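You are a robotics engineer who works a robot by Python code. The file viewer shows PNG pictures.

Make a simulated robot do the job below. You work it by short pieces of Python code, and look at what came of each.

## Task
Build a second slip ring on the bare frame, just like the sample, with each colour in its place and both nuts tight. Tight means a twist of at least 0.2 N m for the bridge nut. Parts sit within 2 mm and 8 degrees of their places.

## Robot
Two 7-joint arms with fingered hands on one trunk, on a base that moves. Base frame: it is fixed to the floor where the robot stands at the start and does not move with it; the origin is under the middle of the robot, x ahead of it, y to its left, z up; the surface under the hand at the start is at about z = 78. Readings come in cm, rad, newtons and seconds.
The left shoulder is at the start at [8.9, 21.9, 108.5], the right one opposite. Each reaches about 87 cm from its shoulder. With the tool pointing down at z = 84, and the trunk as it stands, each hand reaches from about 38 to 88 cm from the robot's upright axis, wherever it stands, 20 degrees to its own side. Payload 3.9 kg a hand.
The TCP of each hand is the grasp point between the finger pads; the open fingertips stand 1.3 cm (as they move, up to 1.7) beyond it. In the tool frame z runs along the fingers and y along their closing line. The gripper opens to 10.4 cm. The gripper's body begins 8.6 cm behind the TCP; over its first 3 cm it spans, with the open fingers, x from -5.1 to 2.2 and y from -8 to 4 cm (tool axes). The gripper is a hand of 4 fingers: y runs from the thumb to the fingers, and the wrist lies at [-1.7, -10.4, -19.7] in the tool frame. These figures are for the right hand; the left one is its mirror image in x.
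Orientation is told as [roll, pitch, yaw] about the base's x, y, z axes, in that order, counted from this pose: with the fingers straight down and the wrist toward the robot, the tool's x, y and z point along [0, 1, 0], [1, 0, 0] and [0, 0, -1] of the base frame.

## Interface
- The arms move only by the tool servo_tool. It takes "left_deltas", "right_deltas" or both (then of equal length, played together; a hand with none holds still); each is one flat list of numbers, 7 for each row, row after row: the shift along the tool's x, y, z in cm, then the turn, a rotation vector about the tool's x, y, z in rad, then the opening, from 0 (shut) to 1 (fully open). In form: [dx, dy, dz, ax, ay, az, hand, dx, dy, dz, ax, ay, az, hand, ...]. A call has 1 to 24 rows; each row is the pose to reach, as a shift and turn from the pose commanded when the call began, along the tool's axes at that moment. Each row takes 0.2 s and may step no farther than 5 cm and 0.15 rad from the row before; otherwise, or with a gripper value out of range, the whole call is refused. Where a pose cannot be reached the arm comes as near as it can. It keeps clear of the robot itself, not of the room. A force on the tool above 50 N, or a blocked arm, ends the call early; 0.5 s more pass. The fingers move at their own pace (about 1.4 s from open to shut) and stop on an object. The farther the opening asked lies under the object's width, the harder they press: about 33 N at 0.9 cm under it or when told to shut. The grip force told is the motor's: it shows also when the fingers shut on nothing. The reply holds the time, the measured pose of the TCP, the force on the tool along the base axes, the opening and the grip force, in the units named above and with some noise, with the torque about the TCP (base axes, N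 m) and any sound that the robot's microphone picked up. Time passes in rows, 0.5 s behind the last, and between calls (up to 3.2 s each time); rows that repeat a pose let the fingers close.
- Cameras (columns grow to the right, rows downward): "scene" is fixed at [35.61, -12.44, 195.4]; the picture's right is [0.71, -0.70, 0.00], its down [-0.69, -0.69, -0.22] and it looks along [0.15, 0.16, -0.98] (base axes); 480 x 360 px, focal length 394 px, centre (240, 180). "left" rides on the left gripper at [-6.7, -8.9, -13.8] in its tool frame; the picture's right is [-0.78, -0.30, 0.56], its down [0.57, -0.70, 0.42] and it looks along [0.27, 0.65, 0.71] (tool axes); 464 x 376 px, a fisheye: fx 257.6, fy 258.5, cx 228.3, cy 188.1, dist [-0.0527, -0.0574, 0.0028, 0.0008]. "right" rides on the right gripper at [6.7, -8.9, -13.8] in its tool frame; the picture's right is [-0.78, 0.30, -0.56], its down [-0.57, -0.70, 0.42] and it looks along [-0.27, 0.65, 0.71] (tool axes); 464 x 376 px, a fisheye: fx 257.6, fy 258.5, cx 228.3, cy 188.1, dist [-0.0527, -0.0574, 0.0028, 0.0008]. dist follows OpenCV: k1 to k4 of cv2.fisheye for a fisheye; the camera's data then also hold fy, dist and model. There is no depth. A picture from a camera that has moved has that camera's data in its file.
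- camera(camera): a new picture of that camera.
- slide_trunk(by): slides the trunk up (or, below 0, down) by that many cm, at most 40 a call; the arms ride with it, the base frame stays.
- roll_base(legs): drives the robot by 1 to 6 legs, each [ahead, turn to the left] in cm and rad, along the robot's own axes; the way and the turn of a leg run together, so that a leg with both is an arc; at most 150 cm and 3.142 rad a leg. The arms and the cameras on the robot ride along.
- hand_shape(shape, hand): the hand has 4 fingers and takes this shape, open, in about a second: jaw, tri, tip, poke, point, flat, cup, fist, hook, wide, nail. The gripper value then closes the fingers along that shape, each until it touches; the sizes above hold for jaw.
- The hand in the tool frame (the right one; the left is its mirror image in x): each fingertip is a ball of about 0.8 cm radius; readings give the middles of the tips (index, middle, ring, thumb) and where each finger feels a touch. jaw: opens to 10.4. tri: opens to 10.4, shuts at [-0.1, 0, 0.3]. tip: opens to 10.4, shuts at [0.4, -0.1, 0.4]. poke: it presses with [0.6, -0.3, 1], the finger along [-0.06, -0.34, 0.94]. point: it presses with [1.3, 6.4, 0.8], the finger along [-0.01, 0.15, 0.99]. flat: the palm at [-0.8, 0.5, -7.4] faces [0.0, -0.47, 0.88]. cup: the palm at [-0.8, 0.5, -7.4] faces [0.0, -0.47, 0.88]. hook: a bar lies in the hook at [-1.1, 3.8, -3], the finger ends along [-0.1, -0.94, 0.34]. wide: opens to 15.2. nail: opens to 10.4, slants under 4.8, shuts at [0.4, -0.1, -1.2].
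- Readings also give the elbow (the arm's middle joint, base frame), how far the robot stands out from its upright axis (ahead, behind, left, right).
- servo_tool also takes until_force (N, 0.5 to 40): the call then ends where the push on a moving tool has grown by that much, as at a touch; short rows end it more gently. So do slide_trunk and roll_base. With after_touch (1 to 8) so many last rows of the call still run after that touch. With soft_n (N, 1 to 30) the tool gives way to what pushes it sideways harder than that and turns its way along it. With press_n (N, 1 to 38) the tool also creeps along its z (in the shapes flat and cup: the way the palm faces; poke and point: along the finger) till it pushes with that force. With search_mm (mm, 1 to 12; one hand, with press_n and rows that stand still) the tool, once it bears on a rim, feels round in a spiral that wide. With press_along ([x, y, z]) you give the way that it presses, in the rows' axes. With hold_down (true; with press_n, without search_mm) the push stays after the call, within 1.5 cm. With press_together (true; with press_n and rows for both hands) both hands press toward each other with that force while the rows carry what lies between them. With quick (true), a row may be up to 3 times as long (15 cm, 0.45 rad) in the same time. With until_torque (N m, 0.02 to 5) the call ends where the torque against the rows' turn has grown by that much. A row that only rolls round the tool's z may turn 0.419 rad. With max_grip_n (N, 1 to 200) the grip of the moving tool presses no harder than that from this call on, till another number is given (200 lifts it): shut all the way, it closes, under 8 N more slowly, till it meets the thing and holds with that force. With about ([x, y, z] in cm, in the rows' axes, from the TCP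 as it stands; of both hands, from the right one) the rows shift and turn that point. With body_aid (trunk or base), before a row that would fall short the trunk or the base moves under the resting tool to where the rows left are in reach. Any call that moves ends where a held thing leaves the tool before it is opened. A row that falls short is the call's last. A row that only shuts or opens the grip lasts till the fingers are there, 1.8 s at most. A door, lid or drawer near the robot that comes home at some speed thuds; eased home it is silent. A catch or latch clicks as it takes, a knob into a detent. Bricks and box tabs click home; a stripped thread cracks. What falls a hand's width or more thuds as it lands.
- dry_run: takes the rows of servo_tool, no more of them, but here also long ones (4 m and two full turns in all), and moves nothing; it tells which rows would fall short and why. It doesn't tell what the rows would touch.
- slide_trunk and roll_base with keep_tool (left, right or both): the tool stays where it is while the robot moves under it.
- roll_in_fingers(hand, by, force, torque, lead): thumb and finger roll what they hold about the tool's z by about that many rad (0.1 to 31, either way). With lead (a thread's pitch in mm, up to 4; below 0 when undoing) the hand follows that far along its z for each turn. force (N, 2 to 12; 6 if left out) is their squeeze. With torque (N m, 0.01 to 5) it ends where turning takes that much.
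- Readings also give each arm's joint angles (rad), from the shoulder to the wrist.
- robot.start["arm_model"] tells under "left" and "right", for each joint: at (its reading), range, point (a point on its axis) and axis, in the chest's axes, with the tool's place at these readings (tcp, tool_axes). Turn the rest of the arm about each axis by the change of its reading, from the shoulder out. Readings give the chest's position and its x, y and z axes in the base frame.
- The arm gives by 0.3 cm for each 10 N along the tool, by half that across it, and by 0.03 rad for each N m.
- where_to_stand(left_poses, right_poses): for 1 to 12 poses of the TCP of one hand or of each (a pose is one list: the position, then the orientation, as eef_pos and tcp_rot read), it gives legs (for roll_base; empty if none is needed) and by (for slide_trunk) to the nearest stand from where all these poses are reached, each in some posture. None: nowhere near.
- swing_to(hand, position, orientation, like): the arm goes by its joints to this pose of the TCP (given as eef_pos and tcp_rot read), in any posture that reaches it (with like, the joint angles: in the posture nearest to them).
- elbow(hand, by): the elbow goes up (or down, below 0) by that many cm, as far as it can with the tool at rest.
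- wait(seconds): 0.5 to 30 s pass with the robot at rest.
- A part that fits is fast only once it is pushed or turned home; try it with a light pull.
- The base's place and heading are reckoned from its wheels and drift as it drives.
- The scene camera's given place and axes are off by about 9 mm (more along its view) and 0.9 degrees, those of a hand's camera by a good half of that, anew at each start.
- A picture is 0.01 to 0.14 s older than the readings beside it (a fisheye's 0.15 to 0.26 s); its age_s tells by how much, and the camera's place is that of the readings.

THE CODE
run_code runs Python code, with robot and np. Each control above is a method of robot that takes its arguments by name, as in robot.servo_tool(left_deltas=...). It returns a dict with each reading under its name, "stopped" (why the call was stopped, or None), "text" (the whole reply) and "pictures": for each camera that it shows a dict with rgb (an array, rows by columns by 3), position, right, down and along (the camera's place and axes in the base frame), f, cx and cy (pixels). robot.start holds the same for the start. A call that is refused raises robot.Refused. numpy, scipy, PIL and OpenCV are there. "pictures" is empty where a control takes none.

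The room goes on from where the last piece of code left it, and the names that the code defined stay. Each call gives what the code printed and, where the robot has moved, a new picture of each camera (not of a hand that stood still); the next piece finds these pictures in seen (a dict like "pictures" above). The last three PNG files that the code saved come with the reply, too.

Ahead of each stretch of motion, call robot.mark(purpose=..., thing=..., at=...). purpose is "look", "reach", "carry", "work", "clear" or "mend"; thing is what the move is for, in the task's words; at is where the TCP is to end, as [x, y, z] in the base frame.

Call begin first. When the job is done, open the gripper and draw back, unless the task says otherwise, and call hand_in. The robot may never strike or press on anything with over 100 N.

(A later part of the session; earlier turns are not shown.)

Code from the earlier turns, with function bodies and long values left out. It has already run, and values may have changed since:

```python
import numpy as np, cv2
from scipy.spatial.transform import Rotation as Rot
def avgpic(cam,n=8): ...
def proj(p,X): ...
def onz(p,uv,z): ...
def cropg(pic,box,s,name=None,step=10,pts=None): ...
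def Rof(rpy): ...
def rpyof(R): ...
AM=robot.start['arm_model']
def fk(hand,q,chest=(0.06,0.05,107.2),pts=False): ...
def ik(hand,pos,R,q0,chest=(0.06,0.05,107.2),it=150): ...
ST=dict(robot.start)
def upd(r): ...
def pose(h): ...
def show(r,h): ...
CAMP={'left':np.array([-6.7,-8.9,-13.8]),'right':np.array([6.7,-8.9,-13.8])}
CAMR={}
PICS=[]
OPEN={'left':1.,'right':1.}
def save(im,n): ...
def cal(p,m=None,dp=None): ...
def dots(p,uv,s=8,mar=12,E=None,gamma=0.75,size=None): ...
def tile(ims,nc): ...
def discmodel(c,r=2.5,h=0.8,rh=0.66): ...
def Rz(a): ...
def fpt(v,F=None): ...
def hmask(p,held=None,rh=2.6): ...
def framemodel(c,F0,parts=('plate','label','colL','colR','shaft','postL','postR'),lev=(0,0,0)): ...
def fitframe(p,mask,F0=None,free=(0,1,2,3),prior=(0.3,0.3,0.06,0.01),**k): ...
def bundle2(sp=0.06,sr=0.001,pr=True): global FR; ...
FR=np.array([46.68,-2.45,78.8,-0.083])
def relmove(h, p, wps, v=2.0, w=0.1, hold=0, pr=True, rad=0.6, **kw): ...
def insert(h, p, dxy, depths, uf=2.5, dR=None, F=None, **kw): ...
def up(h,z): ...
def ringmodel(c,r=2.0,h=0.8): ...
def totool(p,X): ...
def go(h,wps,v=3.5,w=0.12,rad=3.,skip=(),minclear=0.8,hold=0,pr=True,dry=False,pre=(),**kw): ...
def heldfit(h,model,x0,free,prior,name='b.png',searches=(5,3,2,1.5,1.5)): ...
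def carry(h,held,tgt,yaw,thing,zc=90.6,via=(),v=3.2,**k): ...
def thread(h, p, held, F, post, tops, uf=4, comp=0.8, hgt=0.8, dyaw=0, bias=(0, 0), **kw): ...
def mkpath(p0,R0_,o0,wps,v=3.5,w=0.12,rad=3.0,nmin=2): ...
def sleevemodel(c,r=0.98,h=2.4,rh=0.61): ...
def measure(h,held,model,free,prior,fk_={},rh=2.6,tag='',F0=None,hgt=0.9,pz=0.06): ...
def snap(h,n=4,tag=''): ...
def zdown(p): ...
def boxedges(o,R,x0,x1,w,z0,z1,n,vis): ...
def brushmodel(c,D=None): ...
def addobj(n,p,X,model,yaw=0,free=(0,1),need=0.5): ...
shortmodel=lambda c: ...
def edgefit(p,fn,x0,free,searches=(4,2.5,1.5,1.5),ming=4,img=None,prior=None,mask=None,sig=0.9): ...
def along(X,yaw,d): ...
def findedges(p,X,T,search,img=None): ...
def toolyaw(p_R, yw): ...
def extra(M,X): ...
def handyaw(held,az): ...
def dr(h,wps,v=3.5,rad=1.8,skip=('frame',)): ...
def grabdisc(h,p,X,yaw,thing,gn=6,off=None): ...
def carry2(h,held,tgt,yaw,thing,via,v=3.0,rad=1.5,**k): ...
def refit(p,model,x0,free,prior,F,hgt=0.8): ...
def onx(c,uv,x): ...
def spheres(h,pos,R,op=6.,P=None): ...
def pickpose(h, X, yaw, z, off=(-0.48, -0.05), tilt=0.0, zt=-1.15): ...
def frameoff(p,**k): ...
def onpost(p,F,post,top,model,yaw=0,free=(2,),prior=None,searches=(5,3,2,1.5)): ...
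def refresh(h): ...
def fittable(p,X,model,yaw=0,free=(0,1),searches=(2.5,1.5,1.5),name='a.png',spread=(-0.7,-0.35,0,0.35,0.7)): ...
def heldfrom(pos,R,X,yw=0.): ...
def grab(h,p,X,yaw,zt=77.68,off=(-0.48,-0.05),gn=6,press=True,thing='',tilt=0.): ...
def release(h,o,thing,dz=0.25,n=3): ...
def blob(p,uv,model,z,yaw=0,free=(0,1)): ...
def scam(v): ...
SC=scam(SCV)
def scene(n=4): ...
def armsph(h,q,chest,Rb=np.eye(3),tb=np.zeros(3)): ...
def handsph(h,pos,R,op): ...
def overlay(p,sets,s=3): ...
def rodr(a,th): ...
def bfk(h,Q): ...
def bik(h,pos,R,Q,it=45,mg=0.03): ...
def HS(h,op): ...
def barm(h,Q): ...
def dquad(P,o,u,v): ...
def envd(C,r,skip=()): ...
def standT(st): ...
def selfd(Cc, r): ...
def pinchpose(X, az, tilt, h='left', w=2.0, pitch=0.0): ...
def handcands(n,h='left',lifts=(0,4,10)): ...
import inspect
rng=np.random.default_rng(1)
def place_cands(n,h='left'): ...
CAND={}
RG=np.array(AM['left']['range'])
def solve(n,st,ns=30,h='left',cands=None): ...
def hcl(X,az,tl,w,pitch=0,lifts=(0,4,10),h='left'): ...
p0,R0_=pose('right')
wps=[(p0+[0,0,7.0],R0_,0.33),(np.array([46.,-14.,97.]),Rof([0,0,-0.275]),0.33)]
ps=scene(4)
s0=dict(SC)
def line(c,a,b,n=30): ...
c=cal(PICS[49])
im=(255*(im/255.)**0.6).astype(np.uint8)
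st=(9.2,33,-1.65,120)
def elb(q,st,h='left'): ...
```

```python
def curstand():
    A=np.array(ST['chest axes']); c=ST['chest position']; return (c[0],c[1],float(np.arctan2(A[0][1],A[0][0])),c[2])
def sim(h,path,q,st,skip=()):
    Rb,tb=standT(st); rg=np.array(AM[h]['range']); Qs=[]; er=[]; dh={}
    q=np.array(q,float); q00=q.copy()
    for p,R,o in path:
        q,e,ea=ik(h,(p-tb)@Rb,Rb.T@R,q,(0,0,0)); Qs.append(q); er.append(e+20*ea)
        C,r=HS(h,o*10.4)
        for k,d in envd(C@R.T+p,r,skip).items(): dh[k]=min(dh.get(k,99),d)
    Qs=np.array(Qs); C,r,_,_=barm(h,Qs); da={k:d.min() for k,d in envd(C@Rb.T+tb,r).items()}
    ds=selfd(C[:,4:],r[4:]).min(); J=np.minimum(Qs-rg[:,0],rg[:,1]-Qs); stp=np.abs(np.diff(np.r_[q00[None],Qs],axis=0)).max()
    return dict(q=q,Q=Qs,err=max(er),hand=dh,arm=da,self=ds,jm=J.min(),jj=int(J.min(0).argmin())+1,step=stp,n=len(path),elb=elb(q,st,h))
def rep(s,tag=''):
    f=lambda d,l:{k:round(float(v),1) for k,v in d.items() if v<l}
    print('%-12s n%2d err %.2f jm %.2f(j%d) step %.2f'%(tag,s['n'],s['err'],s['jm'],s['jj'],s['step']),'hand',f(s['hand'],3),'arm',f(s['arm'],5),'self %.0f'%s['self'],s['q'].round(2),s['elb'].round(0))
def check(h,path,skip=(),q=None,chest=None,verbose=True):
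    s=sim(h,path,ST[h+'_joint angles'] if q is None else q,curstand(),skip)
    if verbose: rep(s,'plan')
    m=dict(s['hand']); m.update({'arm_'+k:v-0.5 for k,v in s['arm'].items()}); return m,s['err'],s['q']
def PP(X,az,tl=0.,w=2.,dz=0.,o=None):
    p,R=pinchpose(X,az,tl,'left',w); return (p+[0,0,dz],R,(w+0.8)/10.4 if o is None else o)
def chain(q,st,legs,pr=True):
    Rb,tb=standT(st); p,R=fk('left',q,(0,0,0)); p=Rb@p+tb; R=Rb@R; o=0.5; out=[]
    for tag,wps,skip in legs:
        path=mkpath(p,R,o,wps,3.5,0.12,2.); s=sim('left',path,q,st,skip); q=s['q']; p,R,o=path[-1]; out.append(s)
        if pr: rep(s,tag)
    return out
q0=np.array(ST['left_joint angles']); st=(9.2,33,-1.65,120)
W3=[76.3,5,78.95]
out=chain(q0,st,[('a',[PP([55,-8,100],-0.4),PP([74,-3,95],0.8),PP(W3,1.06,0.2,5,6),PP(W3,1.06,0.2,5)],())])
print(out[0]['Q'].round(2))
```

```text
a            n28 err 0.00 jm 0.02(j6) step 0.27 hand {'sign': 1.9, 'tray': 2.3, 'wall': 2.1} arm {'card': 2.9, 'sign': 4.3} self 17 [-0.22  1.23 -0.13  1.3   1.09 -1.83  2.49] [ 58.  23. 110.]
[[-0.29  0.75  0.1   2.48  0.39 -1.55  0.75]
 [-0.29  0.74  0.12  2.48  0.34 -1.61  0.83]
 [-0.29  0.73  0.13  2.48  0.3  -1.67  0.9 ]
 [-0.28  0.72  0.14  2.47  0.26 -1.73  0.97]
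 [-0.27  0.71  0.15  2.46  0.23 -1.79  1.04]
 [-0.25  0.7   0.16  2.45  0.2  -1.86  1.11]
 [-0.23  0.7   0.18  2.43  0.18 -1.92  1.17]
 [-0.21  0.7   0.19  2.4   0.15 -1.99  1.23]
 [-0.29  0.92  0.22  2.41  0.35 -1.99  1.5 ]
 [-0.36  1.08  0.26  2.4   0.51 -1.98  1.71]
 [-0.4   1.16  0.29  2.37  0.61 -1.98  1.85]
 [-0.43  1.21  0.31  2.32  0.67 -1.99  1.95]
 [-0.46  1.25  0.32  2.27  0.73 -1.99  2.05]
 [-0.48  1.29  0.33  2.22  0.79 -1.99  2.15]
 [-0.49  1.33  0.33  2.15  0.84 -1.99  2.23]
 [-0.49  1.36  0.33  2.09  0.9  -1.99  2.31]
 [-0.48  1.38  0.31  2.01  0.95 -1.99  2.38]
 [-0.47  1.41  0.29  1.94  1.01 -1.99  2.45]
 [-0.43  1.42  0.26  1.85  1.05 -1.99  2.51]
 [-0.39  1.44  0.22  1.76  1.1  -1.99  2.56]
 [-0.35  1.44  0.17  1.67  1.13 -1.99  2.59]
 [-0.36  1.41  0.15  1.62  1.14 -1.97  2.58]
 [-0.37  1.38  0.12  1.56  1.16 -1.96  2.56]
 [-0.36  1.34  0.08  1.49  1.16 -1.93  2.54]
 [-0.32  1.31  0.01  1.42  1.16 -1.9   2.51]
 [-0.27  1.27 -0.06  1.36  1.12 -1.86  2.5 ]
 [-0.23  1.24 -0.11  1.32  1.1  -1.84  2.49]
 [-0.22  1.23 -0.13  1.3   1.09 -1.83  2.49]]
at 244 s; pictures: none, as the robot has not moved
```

```python
def ikw(wp,q,st,h='left'):
    Rb,tb=standT(st); return ik(h,(wp[0]-tb)@Rb,Rb.T@wp[1],q,(0,0,0))
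B1=[54.45,10.3,78.95]; BL=[83.75,42.5,78.95]; W1=[76.4,43.6,78.95]; G4=[81.2,26.1,79.7]; O1=[76.8,12.9,78.95]; N1=[80.3,20.1,79.1]; N2=[28.6,-26.5,79.1]
SH=lambda z:fpt([0,0,z]); PL=lambda z:fpt([0,5,z]); PR=lambda z:fpt([0,-5,z])
def seqA(tmp=[54,10,78.95]):
  return [('W3 down',[PP(W3,1.06,0.2,5,4),PP(W3,1.06,0.2,5)],()),
 ('W3 shaft',[PP(W3,1.06,0.2,5,5),PP([72,-3,91],1.1,0.2,5),PP(SH(12),1.4,0.2,5),PP(SH(6.5),1.4,0.2,5)],('frame',)),
 ('B1',[PP(SH(12.5),1.4,0.2,5),PP([53,8,91],1.4,0,4),PP(B1,1.4,0,4,5),PP(B1,1.4,0,4)],('frame',)),
 ('B1 shaft',[PP(B1,1.4,0,4,12),PP(SH(12),1.4,0,4),PP(SH(6.8),1.4,0,4)],('frame',)),
 ('blue',[PP(SH(13),1.4,0,4),PP([66,2,98],1.4,0,4),PP([79,12,98],1.45,-0.1,4),PP([83,40,88],1.52,-0.5,4),PP(BL,1.52,-0.5,4,4),PP(BL,1.52,-0.5,4)],('frame',)),
 ('blue back',[PP(BL,1.52,-0.5,4,4),PP([82,40,88],1.52,-0.5,4),PP([79,12,98],1.45,-0.3,4),PP([64,2,98],1.4,-0.5,4),PP(tmp,1.4,-0.5,4,10),PP(tmp,1.4,-0.5,4)],()),
 ('up',[PP(tmp,1.4,-0.5,4,6),PP(SH(13),1.4,0,4)],('frame',)),
 ('W1',[PP([66,2,98],1.4,0,5),PP([78,12,98],1.3,0,5),PP([77,40,88],1.26,0,5),PP(W1,1.26,0,5,4),PP(W1,1.26,0,5)],()),
 ('W1 shaft',[PP(W1,1.26,0,5,4),PP([77,40,88],1.26,0,5),PP([78,12,98],1.3,0,5),PP([66,2,98],1.4,0,5),PP(SH(12),1.4,0,5),PP(SH(7.2),1.4,0,5)],('frame',)),
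 ('G4',[PP(SH(13),1.4,0,5),PP([66,2,98],1.0,0,2),PP([80,18,98],0.6,0,2),PP(G4,0.46,0,2,10),PP(G4,0.46,0,2)],('frame',)),
 ('G4 post',[PP(G4,0.46,0,2,10),PP([80,18,98],0.6,0,2),PP([66,2,98],1.0,0,2),PP(PL(14),1.4,0,2),PP(PL(7.5),1.4,0,2)],('frame',)),
 ]
for st in [(9.2,33,-1.65,120),(9.5,38,-1.65,120)]:
    q,e,ea=ikw(PP(W3,1.06,0.2,5,8),[0.3,1.8,-1.5,1.4,-1.5,1.0,-0.7],st); print(st,q.round(2),e)
    out=chain(q,st,seqA())
```

```text
(9.2, 33, -1.65, 120) [ 0.5   1.81 -1.35  1.13 -1.35  1.51 -0.95] 3.2092388305495116e-05
W3 down      n 4 err 0.00 jm 0.52(j6) step 0.07 hand {'sign': 2.1, 'tray': 2.3, 'wall': 2.1} arm {'wall': 2.5} self 25 [ 0.45  1.6  -1.38  0.94 -1.36  1.42 -0.95] [ 59.  16. 119.]
W3 shaft     n16 err 0.00 jm 0.25(j6) step 0.13 hand {'sign': 0.9, 'tray': 2.9, 'wall': 2.1} arm {'wall': 2.5} self 25 [ 0.67  1.62 -1.25  1.66 -1.21  1.59  0.07] [ 58.  14. 122.]
B1           n11 err 0.00 jm 0.35(j6) step 0.10 hand {} arm {} self 23 [ 0.46  1.82 -1.42  1.84 -1.39  1.23  0.1 ] [ 59.  19. 125.]
B1 shaft     n12 err 0.00 jm 0.34(j6) step 0.11 hand {} arm {} self 23 [ 0.67  1.6  -1.2   1.74 -1.36  1.61  0.3 ] [ 58.  14. 121.]
blue         n26 err 0.00 jm 0.25(j2) step 0.13 hand {'sign': 2.6, 'wall': -0.2} arm {'card': 2.7, 'wall': 2.4} self 21 [ 0.29  1.8  -2.32  1.33 -0.97  0.24 -0.32] [ 60.  22. 124.]
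blue back    n26 err 0.00 jm 0.22(j2) step 0.16 hand {'sign': 2.5, 'frame': -0.6, 'wall': 2.4} arm {'card': 1.4, 'frame': 2.3} self 21 [ 0.45  1.66 -1.32  1.97 -1.87  1.45  0.8 ] [ 59.  17. 121.]
up           n 9 err 0.00 jm 0.30(j6) step 0.11 hand {} arm {'frame': 4.0} self 22 [ 0.7   1.72 -1.12  1.83 -1.28  1.71  0.31] [ 58.  15. 124.]
W1           n24 err 0.00 jm 0.02(j3) step 0.18 hand {'sign': 2.5, 'frame': 2.9, 'wall': 1.1} arm {'card': 2.7, 'wall': 3.2} self 21 [ 0.47  1.91 -2.55  1.5  -0.53  0.31 -1.33] [ 59.  23. 127.]
W1 shaft     n26 err 0.00 jm 0.03(j3) step 0.21 hand {'sign': 2.5, 'wall': 0.9} arm {'card': 2.7, 'wall': 3.1} self 21 [ 0.61  1.6  -1.12  1.75 -1.38  1.64  0.3 ] [ 58.  14. 121.]
G4           n22 err 0.00 jm 0.10(j2) step 0.14 hand {'sign': 2.4, 'wall': 2.0} arm {'card': 2.1, 'sign': 1.4} self 19 [ 0.47  2.01 -2.01  1.5  -1.63  0.45 -0.93] [ 58.  23. 129.]
G4 post      n22 err 0.00 jm 0.10(j2) step 0.15 hand {'sign': 2.4, 'wall': 2.0} arm {'card': 2.1, 'sign': 2.6} self 19 [ 0.52  1.76 -1.14  1.89 -1.3   1.51  0.34] [ 59.  17. 124.]
(9.5, 38, -1.65, 120) [ 0.6   1.67 -1.31  0.96 -1.44  1.62 -0.96] 1.016423518521204e-05
W3 down      n 4 err 0.00 jm 0.41(j6) step 0.07 hand {'sign': 2.1, 'tray': 2.3, 'wall': 2.1} arm {'wall': 2.6} self 24 [ 0.55  1.46 -1.34  0.75 -1.44  1.52 -0.99] [ 58.  18. 116.]
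W3 shaft     n16 err 0.00 jm 0.15(j6) step 0.14 hand {'sign': 0.9, 'tray': 2.9, 'wall': 2.1} arm {'wall': 2.6} self 24 [ 0.74  1.48 -1.23  1.47 -1.24  1.69  0.06] [ 57.  16. 119.]
B1           n11 err 0.00 jm 0.25(j6) step 0.10 hand {} arm {} self 24 [ 0.52  1.72 -1.36  1.71 -1.38  1.34  0.1 ] [ 59.  22. 123.]
B1 shaft     n12 err 0.00 jm 0.24(j6) step 0.10 hand {} arm {} self 24 [ 0.75  1.47 -1.2   1.55 -1.38  1.7   0.27] [ 57.  15. 119.]
blue         n26 err 0.00 jm 0.18(j6) step 0.12 hand {'sign': 2.6, 'wall': -0.2} arm {'card': 2.7, 'wall': 2.2} self 22 [ 0.29  1.86 -2.11  1.36 -1.24  0.42 -0.12] [ 60.  27. 125.]
blue back    n26 err 0.00 jm 0.23(j6) step 0.12 hand {'sign': 2.5, 'frame': -0.6, 'wall': 2.4} arm {'card': 1.4, 'frame': 2.5} self 21 [ 0.5   1.56 -1.25  1.84 -1.84  1.55  0.74] [ 59.  20. 119.]
up           n 9 err 0.00 jm 0.18(j6) step 0.09 hand {} arm {'frame': 4.3} self 24 [ 0.74  1.55 -1.06  1.64 -1.34  1.82  0.3 ] [ 58.  17. 121.]
W1           n24 err 0.00 jm 0.18(j6) step 0.10 hand {'sign': 2.5, 'frame': 2.9, 'wall': 1.1} arm {'card': 2.5, 'wall': 3.0} self 21 [ 0.37  1.97 -2.25  1.51 -0.88  0.46 -1.  ] [ 59.  28. 128.]
W1 shaft     n26 err 0.00 jm 0.18(j6) step 0.12 hand {'sign': 2.5, 'wall': 0.9} arm {'card': 2.5, 'wall': 2.9} self 21 [ 0.68  1.46 -1.09  1.56 -1.42  1.74  0.27] [ 57.  16. 118.]
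G4           n22 err 0.00 jm 0.17(j6) step 0.13 hand {'sign': 2.4, 'wall': 2.0} arm {'card': 2.1, 'sign': 1.4} self 20 [ 0.43  2.   -1.84  1.49 -1.62  0.58 -0.94] [ 59.  27. 129.]
G4 post      n22 err 0.00 jm 0.19(j2) step 0.15 hand {'sign': 2.4, 'wall': 2.0} arm {'card': 2.0, 'sign': 2.6} self 20 [ 0.57  1.61 -1.08  1.73 -1.33  1.63  0.34] [ 59.  19. 121.]
at 244 s; pictures: none, as the robot has not moved
```

```python
def basepath(legs,s0,n=30):
    x,y,t=s0; out=[]
    for a,d in legs:
        for i in range(n):
            x+=a/n*np.cos(t+d/n/2); y+=a/n*np.sin(t+d/n/2); t+=d/n; out.append((x,y,t))
    return np.array(out)
def armall(h,q,o):
    C,r,p,R=barm(h,np.array(q)[None]); Ch,rh=HS(h,o*10.4); return np.r_[C[0],Ch@R[0].T+p[0]],np.r_[r,rh]
LEGS=[[0,-1.972],[-37.06,0.324]]
cs=curstand(); BP=basepath(LEGS,(cs[0],cs[1],cs[2])); print(cs,BP[-1].round(2))
for h in('left','right'):
    C,r=armall(h,ST[h+'_joint angles'],OPEN[h]); m={}
    for x,y,t in BP:
        for k,d in envd(C@Rz(t).T+[x,y,cs[3]],r).items(): m[k]=min(m.get(k,99),d)
    print(h,{k:round(float(d),1) for k,d in m.items()},'lowest',(C[:,2]-r).min()+cs[3])
cor=np.array([[15.5,12],[15.5,-12],[-15.5,12],[-15.5,-12.]])
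print('rail margin',min(((30.7+0.08*P[:,1]-P[:,0])-8).min() for P in (cor@Rz(t)[:2,:2].T+[x,y] for x,y,t in BP)))
def swingsim(h,q0,q1,st,o=0.55,n=40,pr=True):
    Rb,tb=standT(st); m={}; Ps=[]; sf=99
    for t in np.linspace(0,1,n):
        q=q0*(1-t)+q1*t; C,r=armall(h,q,o); sf=min(sf,selfd(C[4:],r[4:]))
        for k,d in envd(C@Rb.T+tb,r).items(): m[k]=min(m.get(k,99),d)
        Ps.append(Rb@fk(h,q,(0,0,0))[0]+tb)
    Ps=np.array(Ps); u=Ps[-1]-Ps[0]; t=np.clip((Ps-Ps[0])@u/(u@u),0,1); dev=np.linalg.norm(Ps-Ps[0]-t[:,None]*u,axis=1).max()
    if pr: print({k:round(float(d),1) for k,d in m.items()},'self %.1f dev %.1f sink %.1f'%(sf,dev,min(Ps[0,2],Ps[-1,2])-Ps[:,2].min())); print(Ps[::5].round(0).tolist())
    return m,dev,min(Ps[0,2],Ps[-1,2])-Ps[:,2].min()
st=(BP[-1][0],BP[-1][1],BP[-1][2],cs[3]); q0=np.array(ST['left_joint angles'])
for X,az in (([72,-6,100],1.06),([60,-6,100],0.8),([76,-2,96],1.06),([66,-8,104],0.5)):
    wp=PP(X,az,0.2,5); q1,e,ea=ikw(wp,[0.55,1.8,-1.3,1.2,-1.4,1.5,-0.9],st); print(X,az,q1.round(2),round(e,2)); swingsim('left',q0,q1,st)
```

```text
(0.01, 0.02, 0.0, 120.38) [ 8.75 35.87 -1.65]
left {'card': 3.6, 'sign': 8.9, 'sample': 7.9, 'frame': 6.2, 'printer': 7.0, 'tray': 14.5, 'wall': 23.9} lowest 94.61510600522124
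right {'card': 38.9, 'sign': 29.5, 'sample': 27.2, 'frame': 12.4, 'printer': 9.7, 'tray': 20.6, 'wall': 33.8} lowest 90.1563748011057
rail margin 3.0290603013746242
[72, -6, 100] 1.06 [ 1.    1.62 -1.29  0.87 -1.63  1.99 -0.97] 0.0
{'card': 4.3, 'sign': 9.1, 'sample': 13.0, 'frame': 8.4, 'printer': -0.2, 'tray': 7.6, 'wall': 5.5} self 16.6 dev 28.6 sink 5.2
[[41.0, -10.0, 95.0], [41.0, -21.0, 98.0], [38.0, -30.0, 103.0], [32.0, -34.0, 105.0], [29.0, -34.0, 102.0], [33.0, -31.0, 95.0], [45.0, -26.0, 90.0], [61.0, -16.0, 92.0]]
[60, -6, 100] 0.8 [ 0.91  1.74 -1.15  1.44 -1.59  1.99 -0.75] 0.0
{'card': 4.2, 'sign': 10.3, 'sample': 12.8, 'frame': 4.3, 'printer': 3.7, 'tray': 14.4, 'wall': 19.4} self 16.6 dev 31.3 sink 1.7
[[41.0, -10.0, 95.0], [39.0, -21.0, 101.0], [33.0, -27.0, 108.0], [25.0, -29.0, 112.0], [20.0, -26.0, 109.0], [21.0, -23.0, 102.0], [31.0, -19.0, 95.0], [48.0, -13.0, 94.0]]
[76, -2, 96] 1.06 [ 0.78  1.64 -1.21  0.83 -1.61  1.86 -1.05] 0.0
{'card': 4.2, 'sign': 5.5, 'sample': 9.3, 'frame': 6.8, 'printer': -1.1, 'tray': 2.6, 'wall': 1.8} self 16.6 dev 25.5 sink 9.2
[[41.0, -10.0, 95.0], [42.0, -21.0, 97.0], [40.0, -29.0, 101.0], [37.0, -33.0, 102.0], [34.0, -34.0, 99.0], [38.0, -31.0, 92.0], [50.0, -24.0, 86.0], [66.0, -13.0, 88.0]]
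[66, -8, 104] 0.5 [ 0.91  1.77 -1.04  1.35 -1.82  1.96 -1.18] 0.0
{'card': 4.1, 'sign': 13.4, 'sample': 13.4, 'frame': 8.4, 'printer': 5.4, 'tray': 15.0, 'wall': 13.2} self 16.6 dev 32.2 sink 0.0
[[41.0, -10.0, 95.0], [40.0, -21.0, 102.0], [36.0, -28.0, 110.0], [28.0, -30.0, 114.0], [23.0, -29.0, 112.0], [24.0, -26.0, 104.0], [36.0, -23.0, 97.0], [54.0, -16.0, 97.0]]
at 244 s; pictures: none, as the robot has not moved
```

```python
robot.mark(purpose='reach',thing='white disc behind the sample',at=[41.5,-9.5,94.9])
r=upd(robot.roll_base(legs=[[0.,-1.972],[-37.06,0.324]]))
print(r['text'])
```

```text
time: 251.5
left_eef_pos: [40.97, -11.13, 94.87]
left_tcp_rot: [0.001, 0.004, -1.351]
left_contact_force: [0.2, 0.5, -0.5]
left_wrist_torque: [0.02, 0.02, -0.01]
left_opening: 5.73
left_gripper_force: 0.0
left_shape: nail
left_fingertips: [[-1.05, 3.51, -0.47], [1.11, -0.35, -4.55], [3.06, -0.59, -5.38], [-0.02, -3.67, -0.67]]
left_joint angles: [-0.291, 0.754, 0.098, 2.473, 0.421, -1.522, 0.703]
left_elbow: [50.46, 29.42, 99.84]
right_eef_pos: [-9.05, -10.39, 97.15]
right_tcp_rot: [-0.002, -0.003, -1.923]
right_contact_force: [0.4, -0.6, 1.1]
right_wrist_torque: [0.06, -0.03, 0.01]
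right_opening: 3.45
right_gripper_force: 0.0
right_shape: nail
right_fingertips: [[0.93, 2.4, -1.16], [-1.15, -0.28, -4.55], [-2.93, -0.74, -5.36], [0.09, -2.59, -1.27]]
right_joint angles: [0.26, 0.464, -0.614, 2.384, -0.019, -1.95, 1.016]
right_elbow: [-25.99, 19.7, 95.35]
trunk travel left (down, up): [-65.7, 28.3]
robot x, y, heading: [8.6, 34.27, -1.644]
stands out: [52.8, 23.5, 50.1, 40.7]
chest position: [8.4, 34.55, 120.4]
chest axes: [[-0.0772, -0.997, -0.0006], [0.997, -0.0772, 0.0], [-0.0001, -0.0006, 1.0]]
at 252 s; pictures: scene, right, left
```

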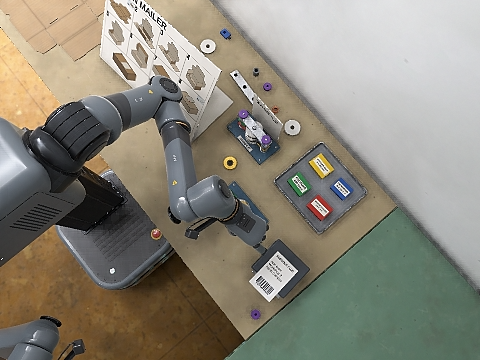

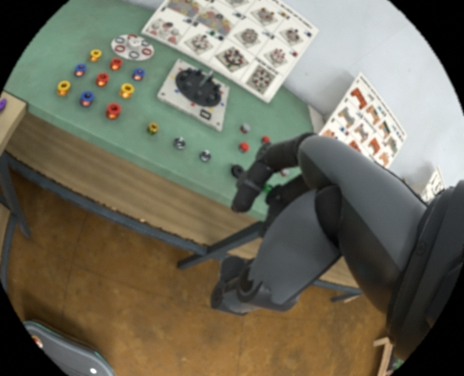

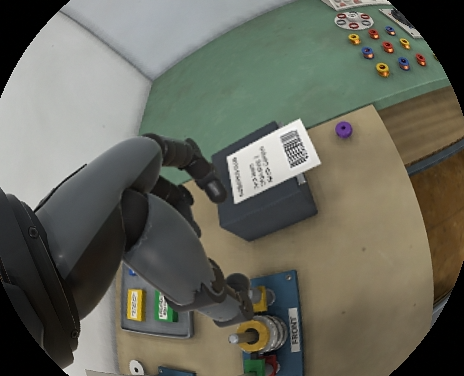

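```python
p=snap('left',4,'after base move')
c=cal(p)
im=cv2.resize(p['rgb'],None,fx=3,fy=3,interpolation=cv2.INTER_CUBIC)
X,T=framemodel(c,FR,parts=('plate','label','shaft','postL','postR'),lev=(4.8,4.8,5.6))(FR)
pts=np.r_[X,[[28.6,-26.5,79.4],[76.3,5.0,78.8]],[[24.3+0.08*y,y,77.97] for y in range(-28,10,2)],[[x,-27.9-0.08*x,77.97] for x in range(22,80,2)]]
for u in proj(c,pts): cv2.circle(im,(int((u[0]+.33)*3),int((u[1]+.33)*3)),2,(255,0,0),-1)
save(im,'a.png')
```

```text
at 252 s; pictures: a.png
```

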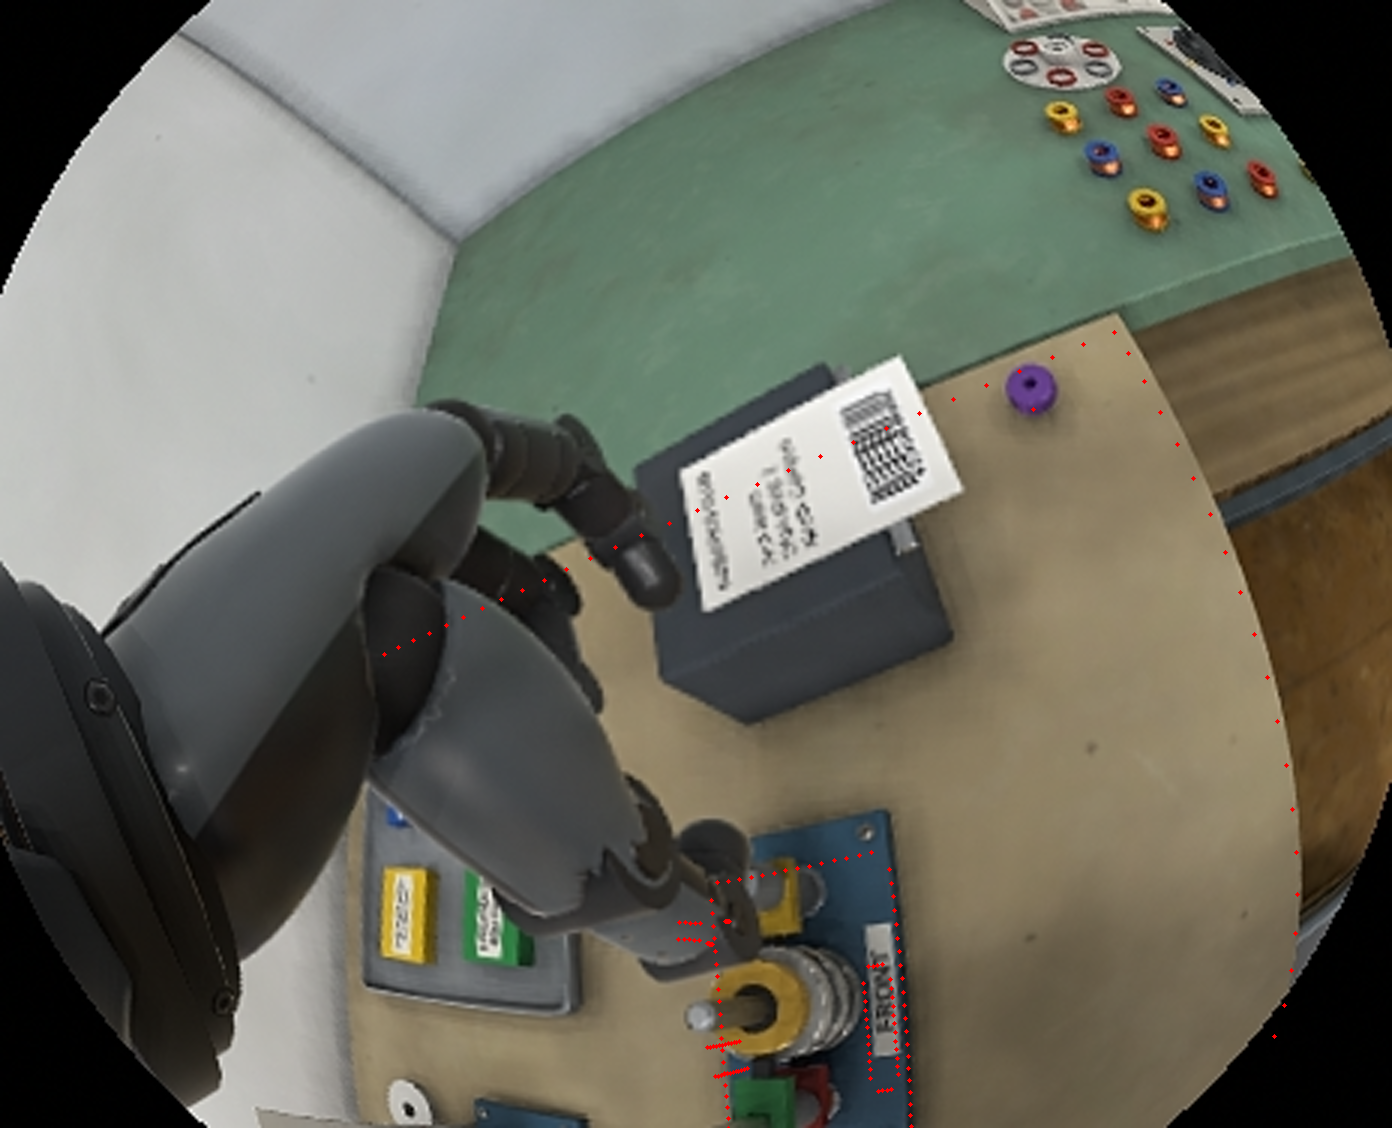

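```python
uv=lambda a:(np.array(a,float)/3-0.33)[None]
A=np.array([onz(c,uv((1030,384)),79.4)[0],onz(c,uv((409,1110)),78.77)[0],onz(c,uv((701,1017)),87.35)[0],onz(c,uv((1116,314)),77.97)[0]])
ps=scene(6)
save(tile([cropg(ps,(245,304,265,324),20,step=5),cropg(ps,(235,330,255,350),20,step=5),cropg(ps,(282,117,302,137),20,step=5)],3),'b.png')
print(A.round(2))
F0=FR+np.r_[A[2,:2]-FR[:2],0,0]
for it in range(2):
    F,j=fitframe(p,hmask(p),F0,prior=(0.5,0.5,0.1,0.03),lev=(4.8,4.8,5.6),parts=('plate','label','shaft')); F0=F; print(F.round(3),j['rms'],j['inl'],j['sd'])
save(dots(c,j['uv'],size=700,mar=10,E=j['E']),'a.png')
print('N2',onz(SC,np.array([[255.2,314.0]]),79.4),'corner',onz(SC,np.array([[244.8,340.3]]),77.97),'W3',onz(SC,np.array([[292.0,127.2]]),78.77))
```

```text
[[ 28.07 -27.96  79.4 ]
 [ 76.16   2.62  78.77]
 [ 46.3   -4.12  87.35]
 [ 21.19 -30.75  77.97]]
[46.307 -4.149 78.915 -0.098] 0.24189345324053818 0.9893617021276596 [0.0349723  0.02135972 0.08202754 0.00534681]
[46.296 -4.147 78.947 -0.098] 0.23295138211665153 0.9789473684210527 [0.03479186 0.02112749 0.08156229 0.00530306]
N2 [[ 28.93016494 -26.56440481  79.4       ]] corner [[ 21.77346253 -29.72507452  77.97      ]] W3 [[76.26996385  4.92667847 78.77      ]]
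at 252 s; pictures: b.png, a.png
```

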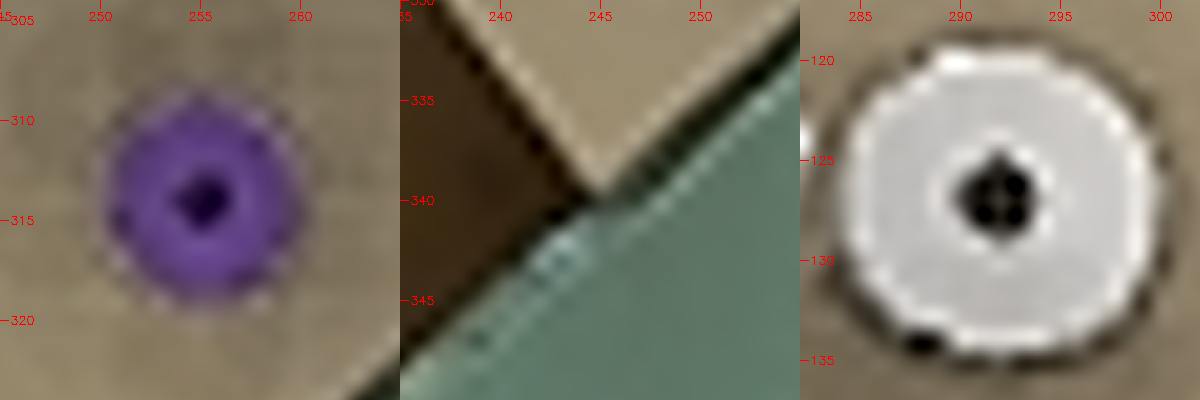

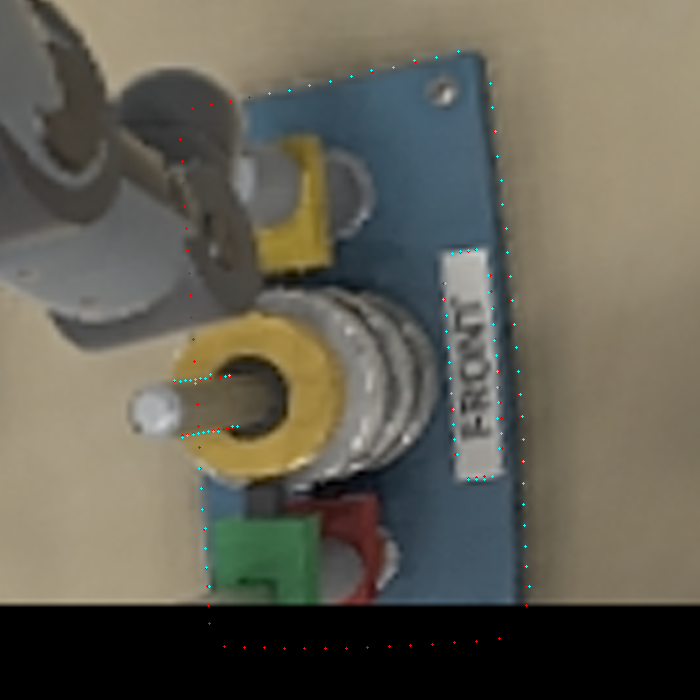

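```python
DRIFT=dict(th=0.0175,a=np.array([46.30,-4.15,0]),b=np.array([46.70,-2.30,0]))
def w_p(x): return Rz(DRIFT['th'])@(np.array(x,float)-DRIFT['a'])+DRIFT['b']
def w_v(v): return Rz(DRIFT['th'])@np.array(v,float)
def r_p(x): return Rz(-DRIFT['th'])@(np.array(x,float)-DRIFT['b'])+DRIFT['a']
def conv(r):
    if r.get('_w'): return r
    r['_w']=True
    for k in list(r):
        if k.endswith('_eef_pos') or k.endswith('_elbow') or k=='chest position': r[k]=[round(float(a),3) for a in w_p(r[k])]
        elif k.endswith('_tcp_rot'): r[k]=[r[k][0],r[k][1],round(r[k][2]+DRIFT['th'],4)]
        elif k=='chest axes': r[k]=[list(w_v(a)) for a in r[k]]
    return r
def upd(r):
    conv(r)
    for k,v in r.items():
        if k not in('pictures','_w'): ST[k]=v
    return r
conv(ST); ST.pop('_w')
def snap(h,n=4,tag=''):
    robot.camera(camera=h)
    p=avgpic(h,n); p['cam']=h; p['tag']=tag; p['tips']=np.array(ST[h+'_fingertips'])
    p['position']=w_p(p['position'])
    for k in('right','down','along'): p[k]=w_v(p[k])
    M=np.stack([p['right'],p['down'],p['along']],1); U,_,Vt=np.linalg.svd(M@CAMR[h].T); p['R']=U@Vt
    p['pos']=p['position']-p['R']@CAMP[h]; p['base']=list(ST['robot x, y, heading']); p['read']=np.array(ST[h+'_eef_pos'])
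    PICS.append(p); return p
_mark=robot.mark
def mark(purpose,thing,at): return robot.mark(purpose=purpose,thing=thing,at=[round(float(a),1) for a in r_p(at)])
PICS.pop()
p=snap('left',4,'after base move')
F,j=fitframe(p,hmask(p),FR,prior=(0.5,0.5,0.1,0.03),lev=(4.8,4.8,5.6),parts=('plate','label','shaft')); print(F.round(3),FR.round(3))
st=curstand(); print(st, ST['left_eef_pos'], ST['left_elbow'], elb(np.array(ST['left_joint angles']),st))
q0=np.array(ST['left_joint angles'])
qF,e,ea=ikw(PP(W3,1.06,0.2,5,8),[0.55,1.7,-1.3,1.05,-1.4,1.55,-0.95],st); print(qF.round(2),e)
Rb,tb=standT(st); N=4000
Q1=q0+(qF-q0)*rng.uniform(0.1,1.3,(N,7))+rng.normal(0,0.15,(N,7)); Q1[:,5]=rng.uniform(0.5,1.6,N)
Q1=Q1[(np.minimum(Q1-RG[:,0],RG[:,1]-Q1).min(1)>0.12)]; ts=np.linspace(0,1,16)
Qa=(q0*(1-ts)[None,:,None]+Q1[:,None]*ts[None,:,None]); P_,R_,_,_=bfk('left',Qa.reshape(-1,7)); P_=(P_@Rb.T+tb).reshape(len(Q1),16,3)
U=P_[:,-1]-P_[:,0]; t=np.clip(np.einsum('nkj,nj->nk',P_-P_[:,:1],U)/(U*U).sum(1)[:,None],0,1); dev=np.linalg.norm(P_-P_[:,:1]-t[...,None]*U[:,None],axis=2).max(1)
sink=np.minimum(P_[:,0,2],P_[:,-1,2])-P_[:,:,2].min(1); pF,RF,_=PP(W3,1.06,0.2,5,8)
Re=Rb@R_.reshape(len(Q1),16,3,3)[:,-1]; ang=Rot.from_matrix(Re@RF.T).magnitude()
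L=np.linalg.norm(np.diff(P_,axis=1),axis=2).sum(1)+np.linalg.norm(P_[:,-1]-pF,axis=1)+10*ang
k=np.where((dev<15)&(sink<2)&(P_[:,-1,2]>97))[0]; k=k[np.argsort(L[k])]; print(len(k))
for i in k[:8]:
    print('L %.0f ang %.2f'%(L[i],ang[i]),Q1[i].round(2),elb(Q1[i],st).round(0)); swingsim('left',q0,Q1[i],st)
```

```text
[46.707 -2.299 78.914 -0.081] [46.699 -2.298 78.869 -0.08 ]
(8.129, 35.731, -1.6305744228656645, 120.4) [41.493, -9.372, 94.87] [50.272, 31.338, 99.84] [50.16456947 31.40161151 99.83510601]
[ 0.57  1.68 -1.31  0.96 -1.44  1.59 -0.99] 0.0006354388059672381
516
L 85 ang 1.40 [-0.22  1.65 -0.25  1.49 -0.35  1.14 -0.9 ] [ 59.  25. 122.]
{'card': 4.1, 'sign': 11.1, 'sample': 13.7, 'frame': 7.3, 'printer': 8.3, 'tray': 17.2, 'wall': 15.8} self 16.7 dev 9.3 sink 0.0
[[41.0, -9.0, 95.0], [44.0, -15.0, 96.0], [46.0, -20.0, 97.0], [47.0, -24.0, 99.0], [47.0, -27.0, 101.0], [46.0, -27.0, 102.0], [45.0, -26.0, 102.0], [45.0, -22.0, 101.0]]
L 88 ang 1.70 [ 0.17  1.63 -0.72  1.35 -0.    1.21 -0.26] [ 59.  22. 121.]
{'card': 4.2, 'sign': 9.3, 'sample': 11.9, 'frame': 5.0, 'printer': 5.7, 'tray': 13.0, 'wall': 13.8} self 16.7 dev 12.4 sink 0.5
[[41.0, -9.0, 95.0], [41.0, -16.0, 94.0], [40.0, -22.0, 94.0], [40.0, -26.0, 95.0], [41.0, -28.0, 95.0], [42.0, -29.0, 95.0], [43.0, -27.0, 96.0], [47.0, -24.0, 97.0]]
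L 90 ang 1.85 [-0.11  1.48 -0.36  1.25 -0.    0.93 -1.24] [ 59.  24. 116.]
{'card': 4.1, 'sign': 5.0, 'sample': 8.7, 'frame': 4.5, 'printer': 5.5, 'tray': 11.0, 'wall': 7.4} self 16.7 dev 8.6 sink 1.9
[[41.0, -9.0, 95.0], [44.0, -15.0, 94.0], [47.0, -20.0, 93.0], [50.0, -24.0, 93.0], [53.0, -27.0, 94.0], [55.0, -29.0, 96.0], [57.0, -29.0, 97.0], [59.0, -28.0, 100.0]]
L 91 ang 1.33 [-0.31  1.87 -0.06  1.57 -1.02  0.66 -0.21] [ 58.  24. 128.]
{'card': 4.2, 'sign': 16.9, 'sample': 16.3, 'frame': 7.6, 'printer': 8.6, 'tray': 16.6, 'wall': 17.9} self 16.7 dev 10.1 sink 0.0
[[41.0, -9.0, 95.0], [47.0, -15.0, 97.0], [50.0, -20.0, 101.0], [52.0, -24.0, 105.0], [51.0, -26.0, 108.0], [49.0, -28.0, 109.0], [49.0, -28.0, 107.0], [52.0, -26.0, 104.0]]
L 92 ang 1.83 [ 0.13  1.46 -0.73  1.21  0.02  1.48 -1.38] [ 58.  22. 116.]
{'card': 4.2, 'sign': 3.1, 'sample': 6.4, 'frame': 2.3, 'printer': 3.1, 'tray': 8.4, 'wall': 12.6} self 16.7 dev 14.1 sink 1.9
[[41.0, -9.0, 95.0], [41.0, -16.0, 94.0], [41.0, -22.0, 93.0], [41.0, -26.0, 93.0], [42.0, -29.0, 94.0], [42.0, -29.0, 94.0], [43.0, -27.0, 96.0], [46.0, -23.0, 98.0]]
L 92 ang 1.53 [ 0.09  1.97 -0.66  2.05  0.18  0.6  -1.24] [ 57.  23. 130.]
{'card': 4.1, 'sign': 16.7, 'sample': 15.8, 'frame': 8.3, 'printer': 8.5, 'tray': 22.1, 'wall': 23.5} self 16.7 dev 5.8 sink 0.0
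[[41.0, -9.0, 95.0], [40.0, -14.0, 96.0], [38.0, -18.0, 98.0], [36.0, -21.0, 99.0], [34.0, -23.0, 100.0], [33.0, -24.0, 101.0], [32.0, -23.0, 102.0], [33.0, -21.0, 103.0]]
L 93 ang 2.28 [-0.11  0.87 -0.04  1.17 -0.21  1.35 -0.93] [ 52.  26. 101.]
{'card': 2.0, 'sign': 5.9, 'sample': -0.1, 'frame': 3.6, 'printer': 5.7, 'tray': 2.7, 'wall': 15.2} self 16.7 dev 8.4 sink 0.2
[[41.0, -9.0, 95.0], [44.0, -16.0, 95.0], [47.0, -22.0, 95.0], [50.0, -26.0, 96.0], [51.0, -28.0, 98.0], [52.0, -29.0, 99.0], [52.0, -27.0, 99.0], [51.0, -24.0, 99.0]]
L 93 ang 1.43 [ 0.02  1.91 -0.36  1.53 -0.84  0.73 -0.02] [ 57.  23. 129.]
{'card': 4.1, 'sign': 16.9, 'sample': 15.9, 'frame': 7.9, 'printer': 8.6, 'tray': 19.6, 'wall': 16.8} self 16.7 dev 12.0 sink 0.0
[[41.0, -9.0, 95.0], [45.0, -16.0, 97.0], [47.0, -21.0, 101.0], [47.0, -26.0, 104.0], [46.0, -29.0, 107.0], [46.0, -30.0, 107.0], [47.0, -30.0, 106.0], [51.0, -28.0, 105.0]]
at 252 s; pictures: none, as the robot has not moved
```

```python
for az in (0.8,0.9,1.0,1.1,1.2):
    print(az,[(tl,round(float(hcl(W3,az,tl,4.85,lifts=(0,3,6))[0]),1),hcl(W3,az,tl,4.85,lifts=(0,3,6))[5][:2]) for tl in (0.05,0.1,0.15,0.2,0.25)])
for q1 in ([-0.22,1.65,-0.25,1.49,-0.35,1.14,-0.9],[-0.25,1.8,-0.2,1.45,-0.85,0.9,-0.6],[0.0,1.8,-0.5,1.35,-0.9,1.0,-0.7],[0.0,1.85,-0.45,1.3,-1.1,1.1,-0.7]):
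    q1=np.array(q1); swingsim('left',q0,q1,st)
    out=chain(q1,st,[('to W3',[PP([75,-3,91],1.0,0.2,5,o=.55),PP(W3,1.0,0.2,5,6,o=.55),PP(W3,1.0,0.2,5,3.5,o=.55)],()),('down',[PP(W3,1.0,0.2,5,0,o=.55)],())])
```

```text
0.8 [(0.05, -0.4, 'si'), (0.1, 0.2, 'si'), (0.15, 0.9, 'si'), (0.2, 1.5, 'si'), (0.25, 2.0, 'si')]
0.9 [(0.05, 0.1, 'si'), (0.1, 0.7, 'si'), (0.15, 1.3, 'si'), (0.2, 1.8, 'si'), (0.25, 2.3, 'si')]
1.0 [(0.05, 0.4, 'si'), (0.1, 0.9, 'si'), (0.15, 1.5, 'si'), (0.2, 2.0, 'si'), (0.25, 2.3, 'wa')]
1.1 [(0.05, 0.6, 'si'), (0.1, 1.1, 'si'), (0.15, 1.7, 'si'), (0.2, 1.6, 'wa'), (0.25, 1.0, 'wa')]
1.2 [(0.05, 0.9, 'si'), (0.1, 1.4, 'si'), (0.15, 1.0, 'wa'), (0.2, 0.4, 'wa'), (0.25, -0.1, 'wa')]
{'card': 4.1, 'sign': 11.1, 'sample': 13.7, 'frame': 7.3, 'printer': 8.3, 'tray': 17.2, 'wall': 15.7} self 16.7 dev 9.3 sink 0.0
[[41.0, -9.0, 95.0], [44.0, -15.0, 96.0], [46.0, -21.0, 97.0], [47.0, -24.0, 99.0], [47.0, -27.0, 101.0], [46.0, -27.0, 102.0], [45.0, -26.0, 102.0], [45.0, -22.0, 101.0]]
to W3        n18 err 0.00 jm 0.15(j6) step 0.13 hand {'sign': 2.0, 'wall': 2.8} arm {'wall': 3.2} self 24 [ 0.31  1.54 -0.94  0.89 -1.63  1.59 -1.02] [ 58.  20. 118.]
down         n 2 err 0.00 jm 0.44(j6) step 0.06 hand {'sign': 2.0, 'sample': 2.9, 'tray': 2.5, 'wall': 2.8} arm {'wall': 3.2} self 24 [ 0.33  1.44 -0.96  0.79 -1.67  1.55 -1.03] [ 57.  19. 116.]
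{'card': 4.1, 'sign': 13.5, 'sample': 15.6, 'frame': 7.3, 'printer': 7.8, 'tray': 12.0, 'wall': 13.8} self 16.7 dev 12.9 sink 0.0
[[41.0, -9.0, 95.0], [46.0, -15.0, 96.0], [49.0, -20.0, 99.0], [51.0, -24.0, 102.0], [51.0, -27.0, 104.0], [50.0, -28.0, 104.0], [50.0, -27.0, 101.0], [53.0, -24.0, 98.0]]
to W3        n16 err 0.00 jm 0.15(j6) step 0.14 hand {'sign': 2.0, 'wall': 2.8} arm {'wall': 3.2} self 24 [ 0.23  1.52 -0.79  0.89 -1.71  1.62 -1.02] [ 58.  20. 118.]
down         n 2 err 0.00 jm 0.41(j6) step 0.06 hand {'sign': 2.0, 'sample': 2.9, 'tray': 2.5, 'wall': 2.8} arm {'wall': 3.3} self 24 [ 0.26  1.42 -0.81  0.79 -1.76  1.59 -1.03] [ 57.  19. 115.]
{'card': 4.1, 'sign': 12.4, 'sample': 14.6, 'frame': 7.5, 'printer': 5.0, 'tray': 9.3, 'wall': 10.9} self 16.7 dev 17.4 sink 0.1
[[41.0, -9.0, 95.0], [45.0, -16.0, 96.0], [47.0, -22.0, 98.0], [48.0, -26.0, 101.0], [47.0, -29.0, 102.0], [48.0, -29.0, 100.0], [50.0, -27.0, 98.0], [55.0, -23.0, 95.0]]
to W3        n14 err 0.00 jm 0.17(j6) step 0.15 hand {'sign': 2.0, 'wall': 2.8} arm {'wall': 3.2} self 24 [ 0.27  1.53 -0.87  0.89 -1.67  1.6  -1.02] [ 58.  20. 118.]
down         n 2 err 0.00 jm 0.43(j6) step 0.06 hand {'sign': 2.0, 'sample': 2.9, 'tray': 2.5, 'wall': 2.8} arm {'wall': 3.2} self 24 [ 0.3   1.43 -0.89  0.79 -1.71  1.57 -1.03] [ 57.  19. 115.]
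{'card': 4.1, 'sign': 12.8, 'sample': 15.2, 'frame': 7.5, 'printer': 6.7, 'tray': 10.6, 'wall': 9.2} self 16.7 dev 19.7 sink 0.0
[[41.0, -9.0, 95.0], [45.0, -16.0, 97.0], [48.0, -22.0, 100.0], [49.0, -27.0, 103.0], [48.0, -29.0, 104.0], [48.0, -29.0, 102.0], [51.0, -27.0, 99.0], [58.0, -22.0, 96.0]]
to W3        n13 err 0.00 jm 0.15(j6) step 0.15 hand {'sign': 2.0, 'wall': 2.8} arm {'wall': 3.2} self 24 [ 0.22  1.51 -0.76  0.89 -1.72  1.63 -1.02] [ 58.  21. 117.]
down         n 2 err 0.00 jm 0.40(j6) step 0.06 hand {'sign': 2.0, 'sample': 2.9, 'tray': 2.5, 'wall': 2.8} arm {'wall': 3.3} self 24 [ 0.25  1.41 -0.79  0.79 -1.77  1.59 -1.04] [ 57.  20. 115.]
at 252 s; pictures: none, as the robot has not moved
```

```python
import re
for k in('grab','grabdisc','carry2','release'):
    exec(inspect.getsource(globals()[k]).replace('robot.mark(','mark('),globals()) if False else None
q1=np.array([-0.25,1.8,-0.2,1.45,-0.85,0.9,-0.6]); Rb,tb=standT(curstand()); p1,R1=fk('left',q1,(0,0,0)); p1=Rb@p1+tb; R1=Rb@R1
rpy=rpyof(Rz(-DRIFT['th'])@R1); print(r_p(p1),rpy)
mark('reach','white disc behind the sample',[76.3,5.0,78.0])
r=upd(robot.swing_to(hand='left',position=[float(a) for a in r_p(p1)],orientation=[float(a) for a in rpy],like=[float(a) for a in q1]))
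show(r,'left'); print(ST['left_joint angles'],ST['left_elbow'],ST['chest position'],ST['time'])
```

```text
[ 56.73947399 -21.85150611  96.94806841] [0.35843586 1.02601994 1.63486487]
stop: None | pos [57.527, -19.733, 97.01] rot [0.366, 1.03, 1.6625] F [0.2, 0.1, 0.3] T [-0.02, -0.04, -0.03] open 5.73 grip 0.1
[-0.276, 1.815, -0.192, 1.456, -0.822, 0.885, -0.611] [58.269, 24.136, 126.25] [8.158, 35.771, 120.38] 255.0
at 255 s; pictures: scene, left
```

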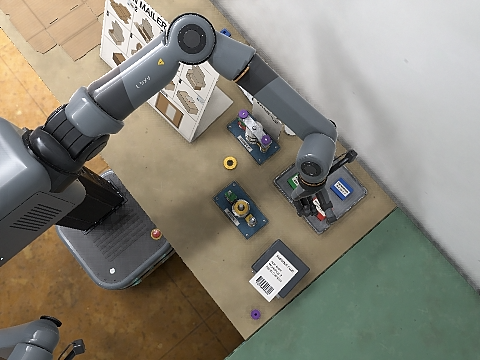

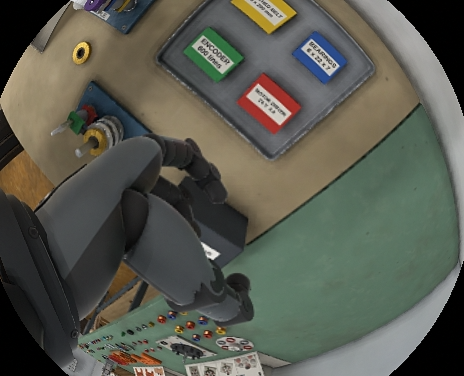

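```python
ps=scene(2); st=curstand(); Rb,tb=standT(st); C,r_=armall('left',ST['left_joint angles'],OPEN['left'])
save(overlay(ps,[(C@Rb.T+tb,r_)])[0:750,300:1200],'b.png')
AZ,TL=1.05,0.17
wps=[PP([75.5,-2.5,91],AZ,TL,5,o=.55),PP(W3,AZ,TL,5,6,o=.55),PP(W3,AZ,TL,5,3.3,o=.55)]
mark('reach','white disc behind the sample',PP(W3,AZ,TL,5)[0])
r=go('left',wps,v=3.0,rad=2.,hold=2,until_force=None) if False else go('left',wps,v=3.0,rad=2.,hold=2)
print(ST['left_joint angles'],ST['chest position'])
p=snap('left',4,'W3 hover')
X,_=fittable(p,[76.3,5.0,78.77],discmodel)
```

```text
plan         n18 err 0.00 jm 0.16(j6) step 0.14 hand {'sign': 1.8, 'wall': 2.5} arm {'wall': 3.2} self 25 [ 0.22  1.51 -0.78  0.89 -1.7   1.62 -0.96] [ 58.  21. 117.]
stop: None | pos [75.76, 5.41, 81.16] rot [0.164, -0.027, 1.1745] F [0.5, -0.3, -0.8] T [0.01, -0.01, -0.01] open 5.73 grip 0.1
   > left_mean force: [-0.49, 0.05, -0.13]
   > right_mean force: [0.25, -0.39, -0.19]
   > left joints allow a turn about the tool's z of: [1.571, -0.524]
[0.23, 1.515, -0.794, 0.888, -1.696, 1.616, -0.958] [8.158, 35.781, 120.38]
part [76.46  4.98 78.77] yaw 0.000 rms 0.48 inl 0.94 tool [-1.06 -0.13  2.13]
at 259 s; pictures: scene, left, b.png, a.png
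```

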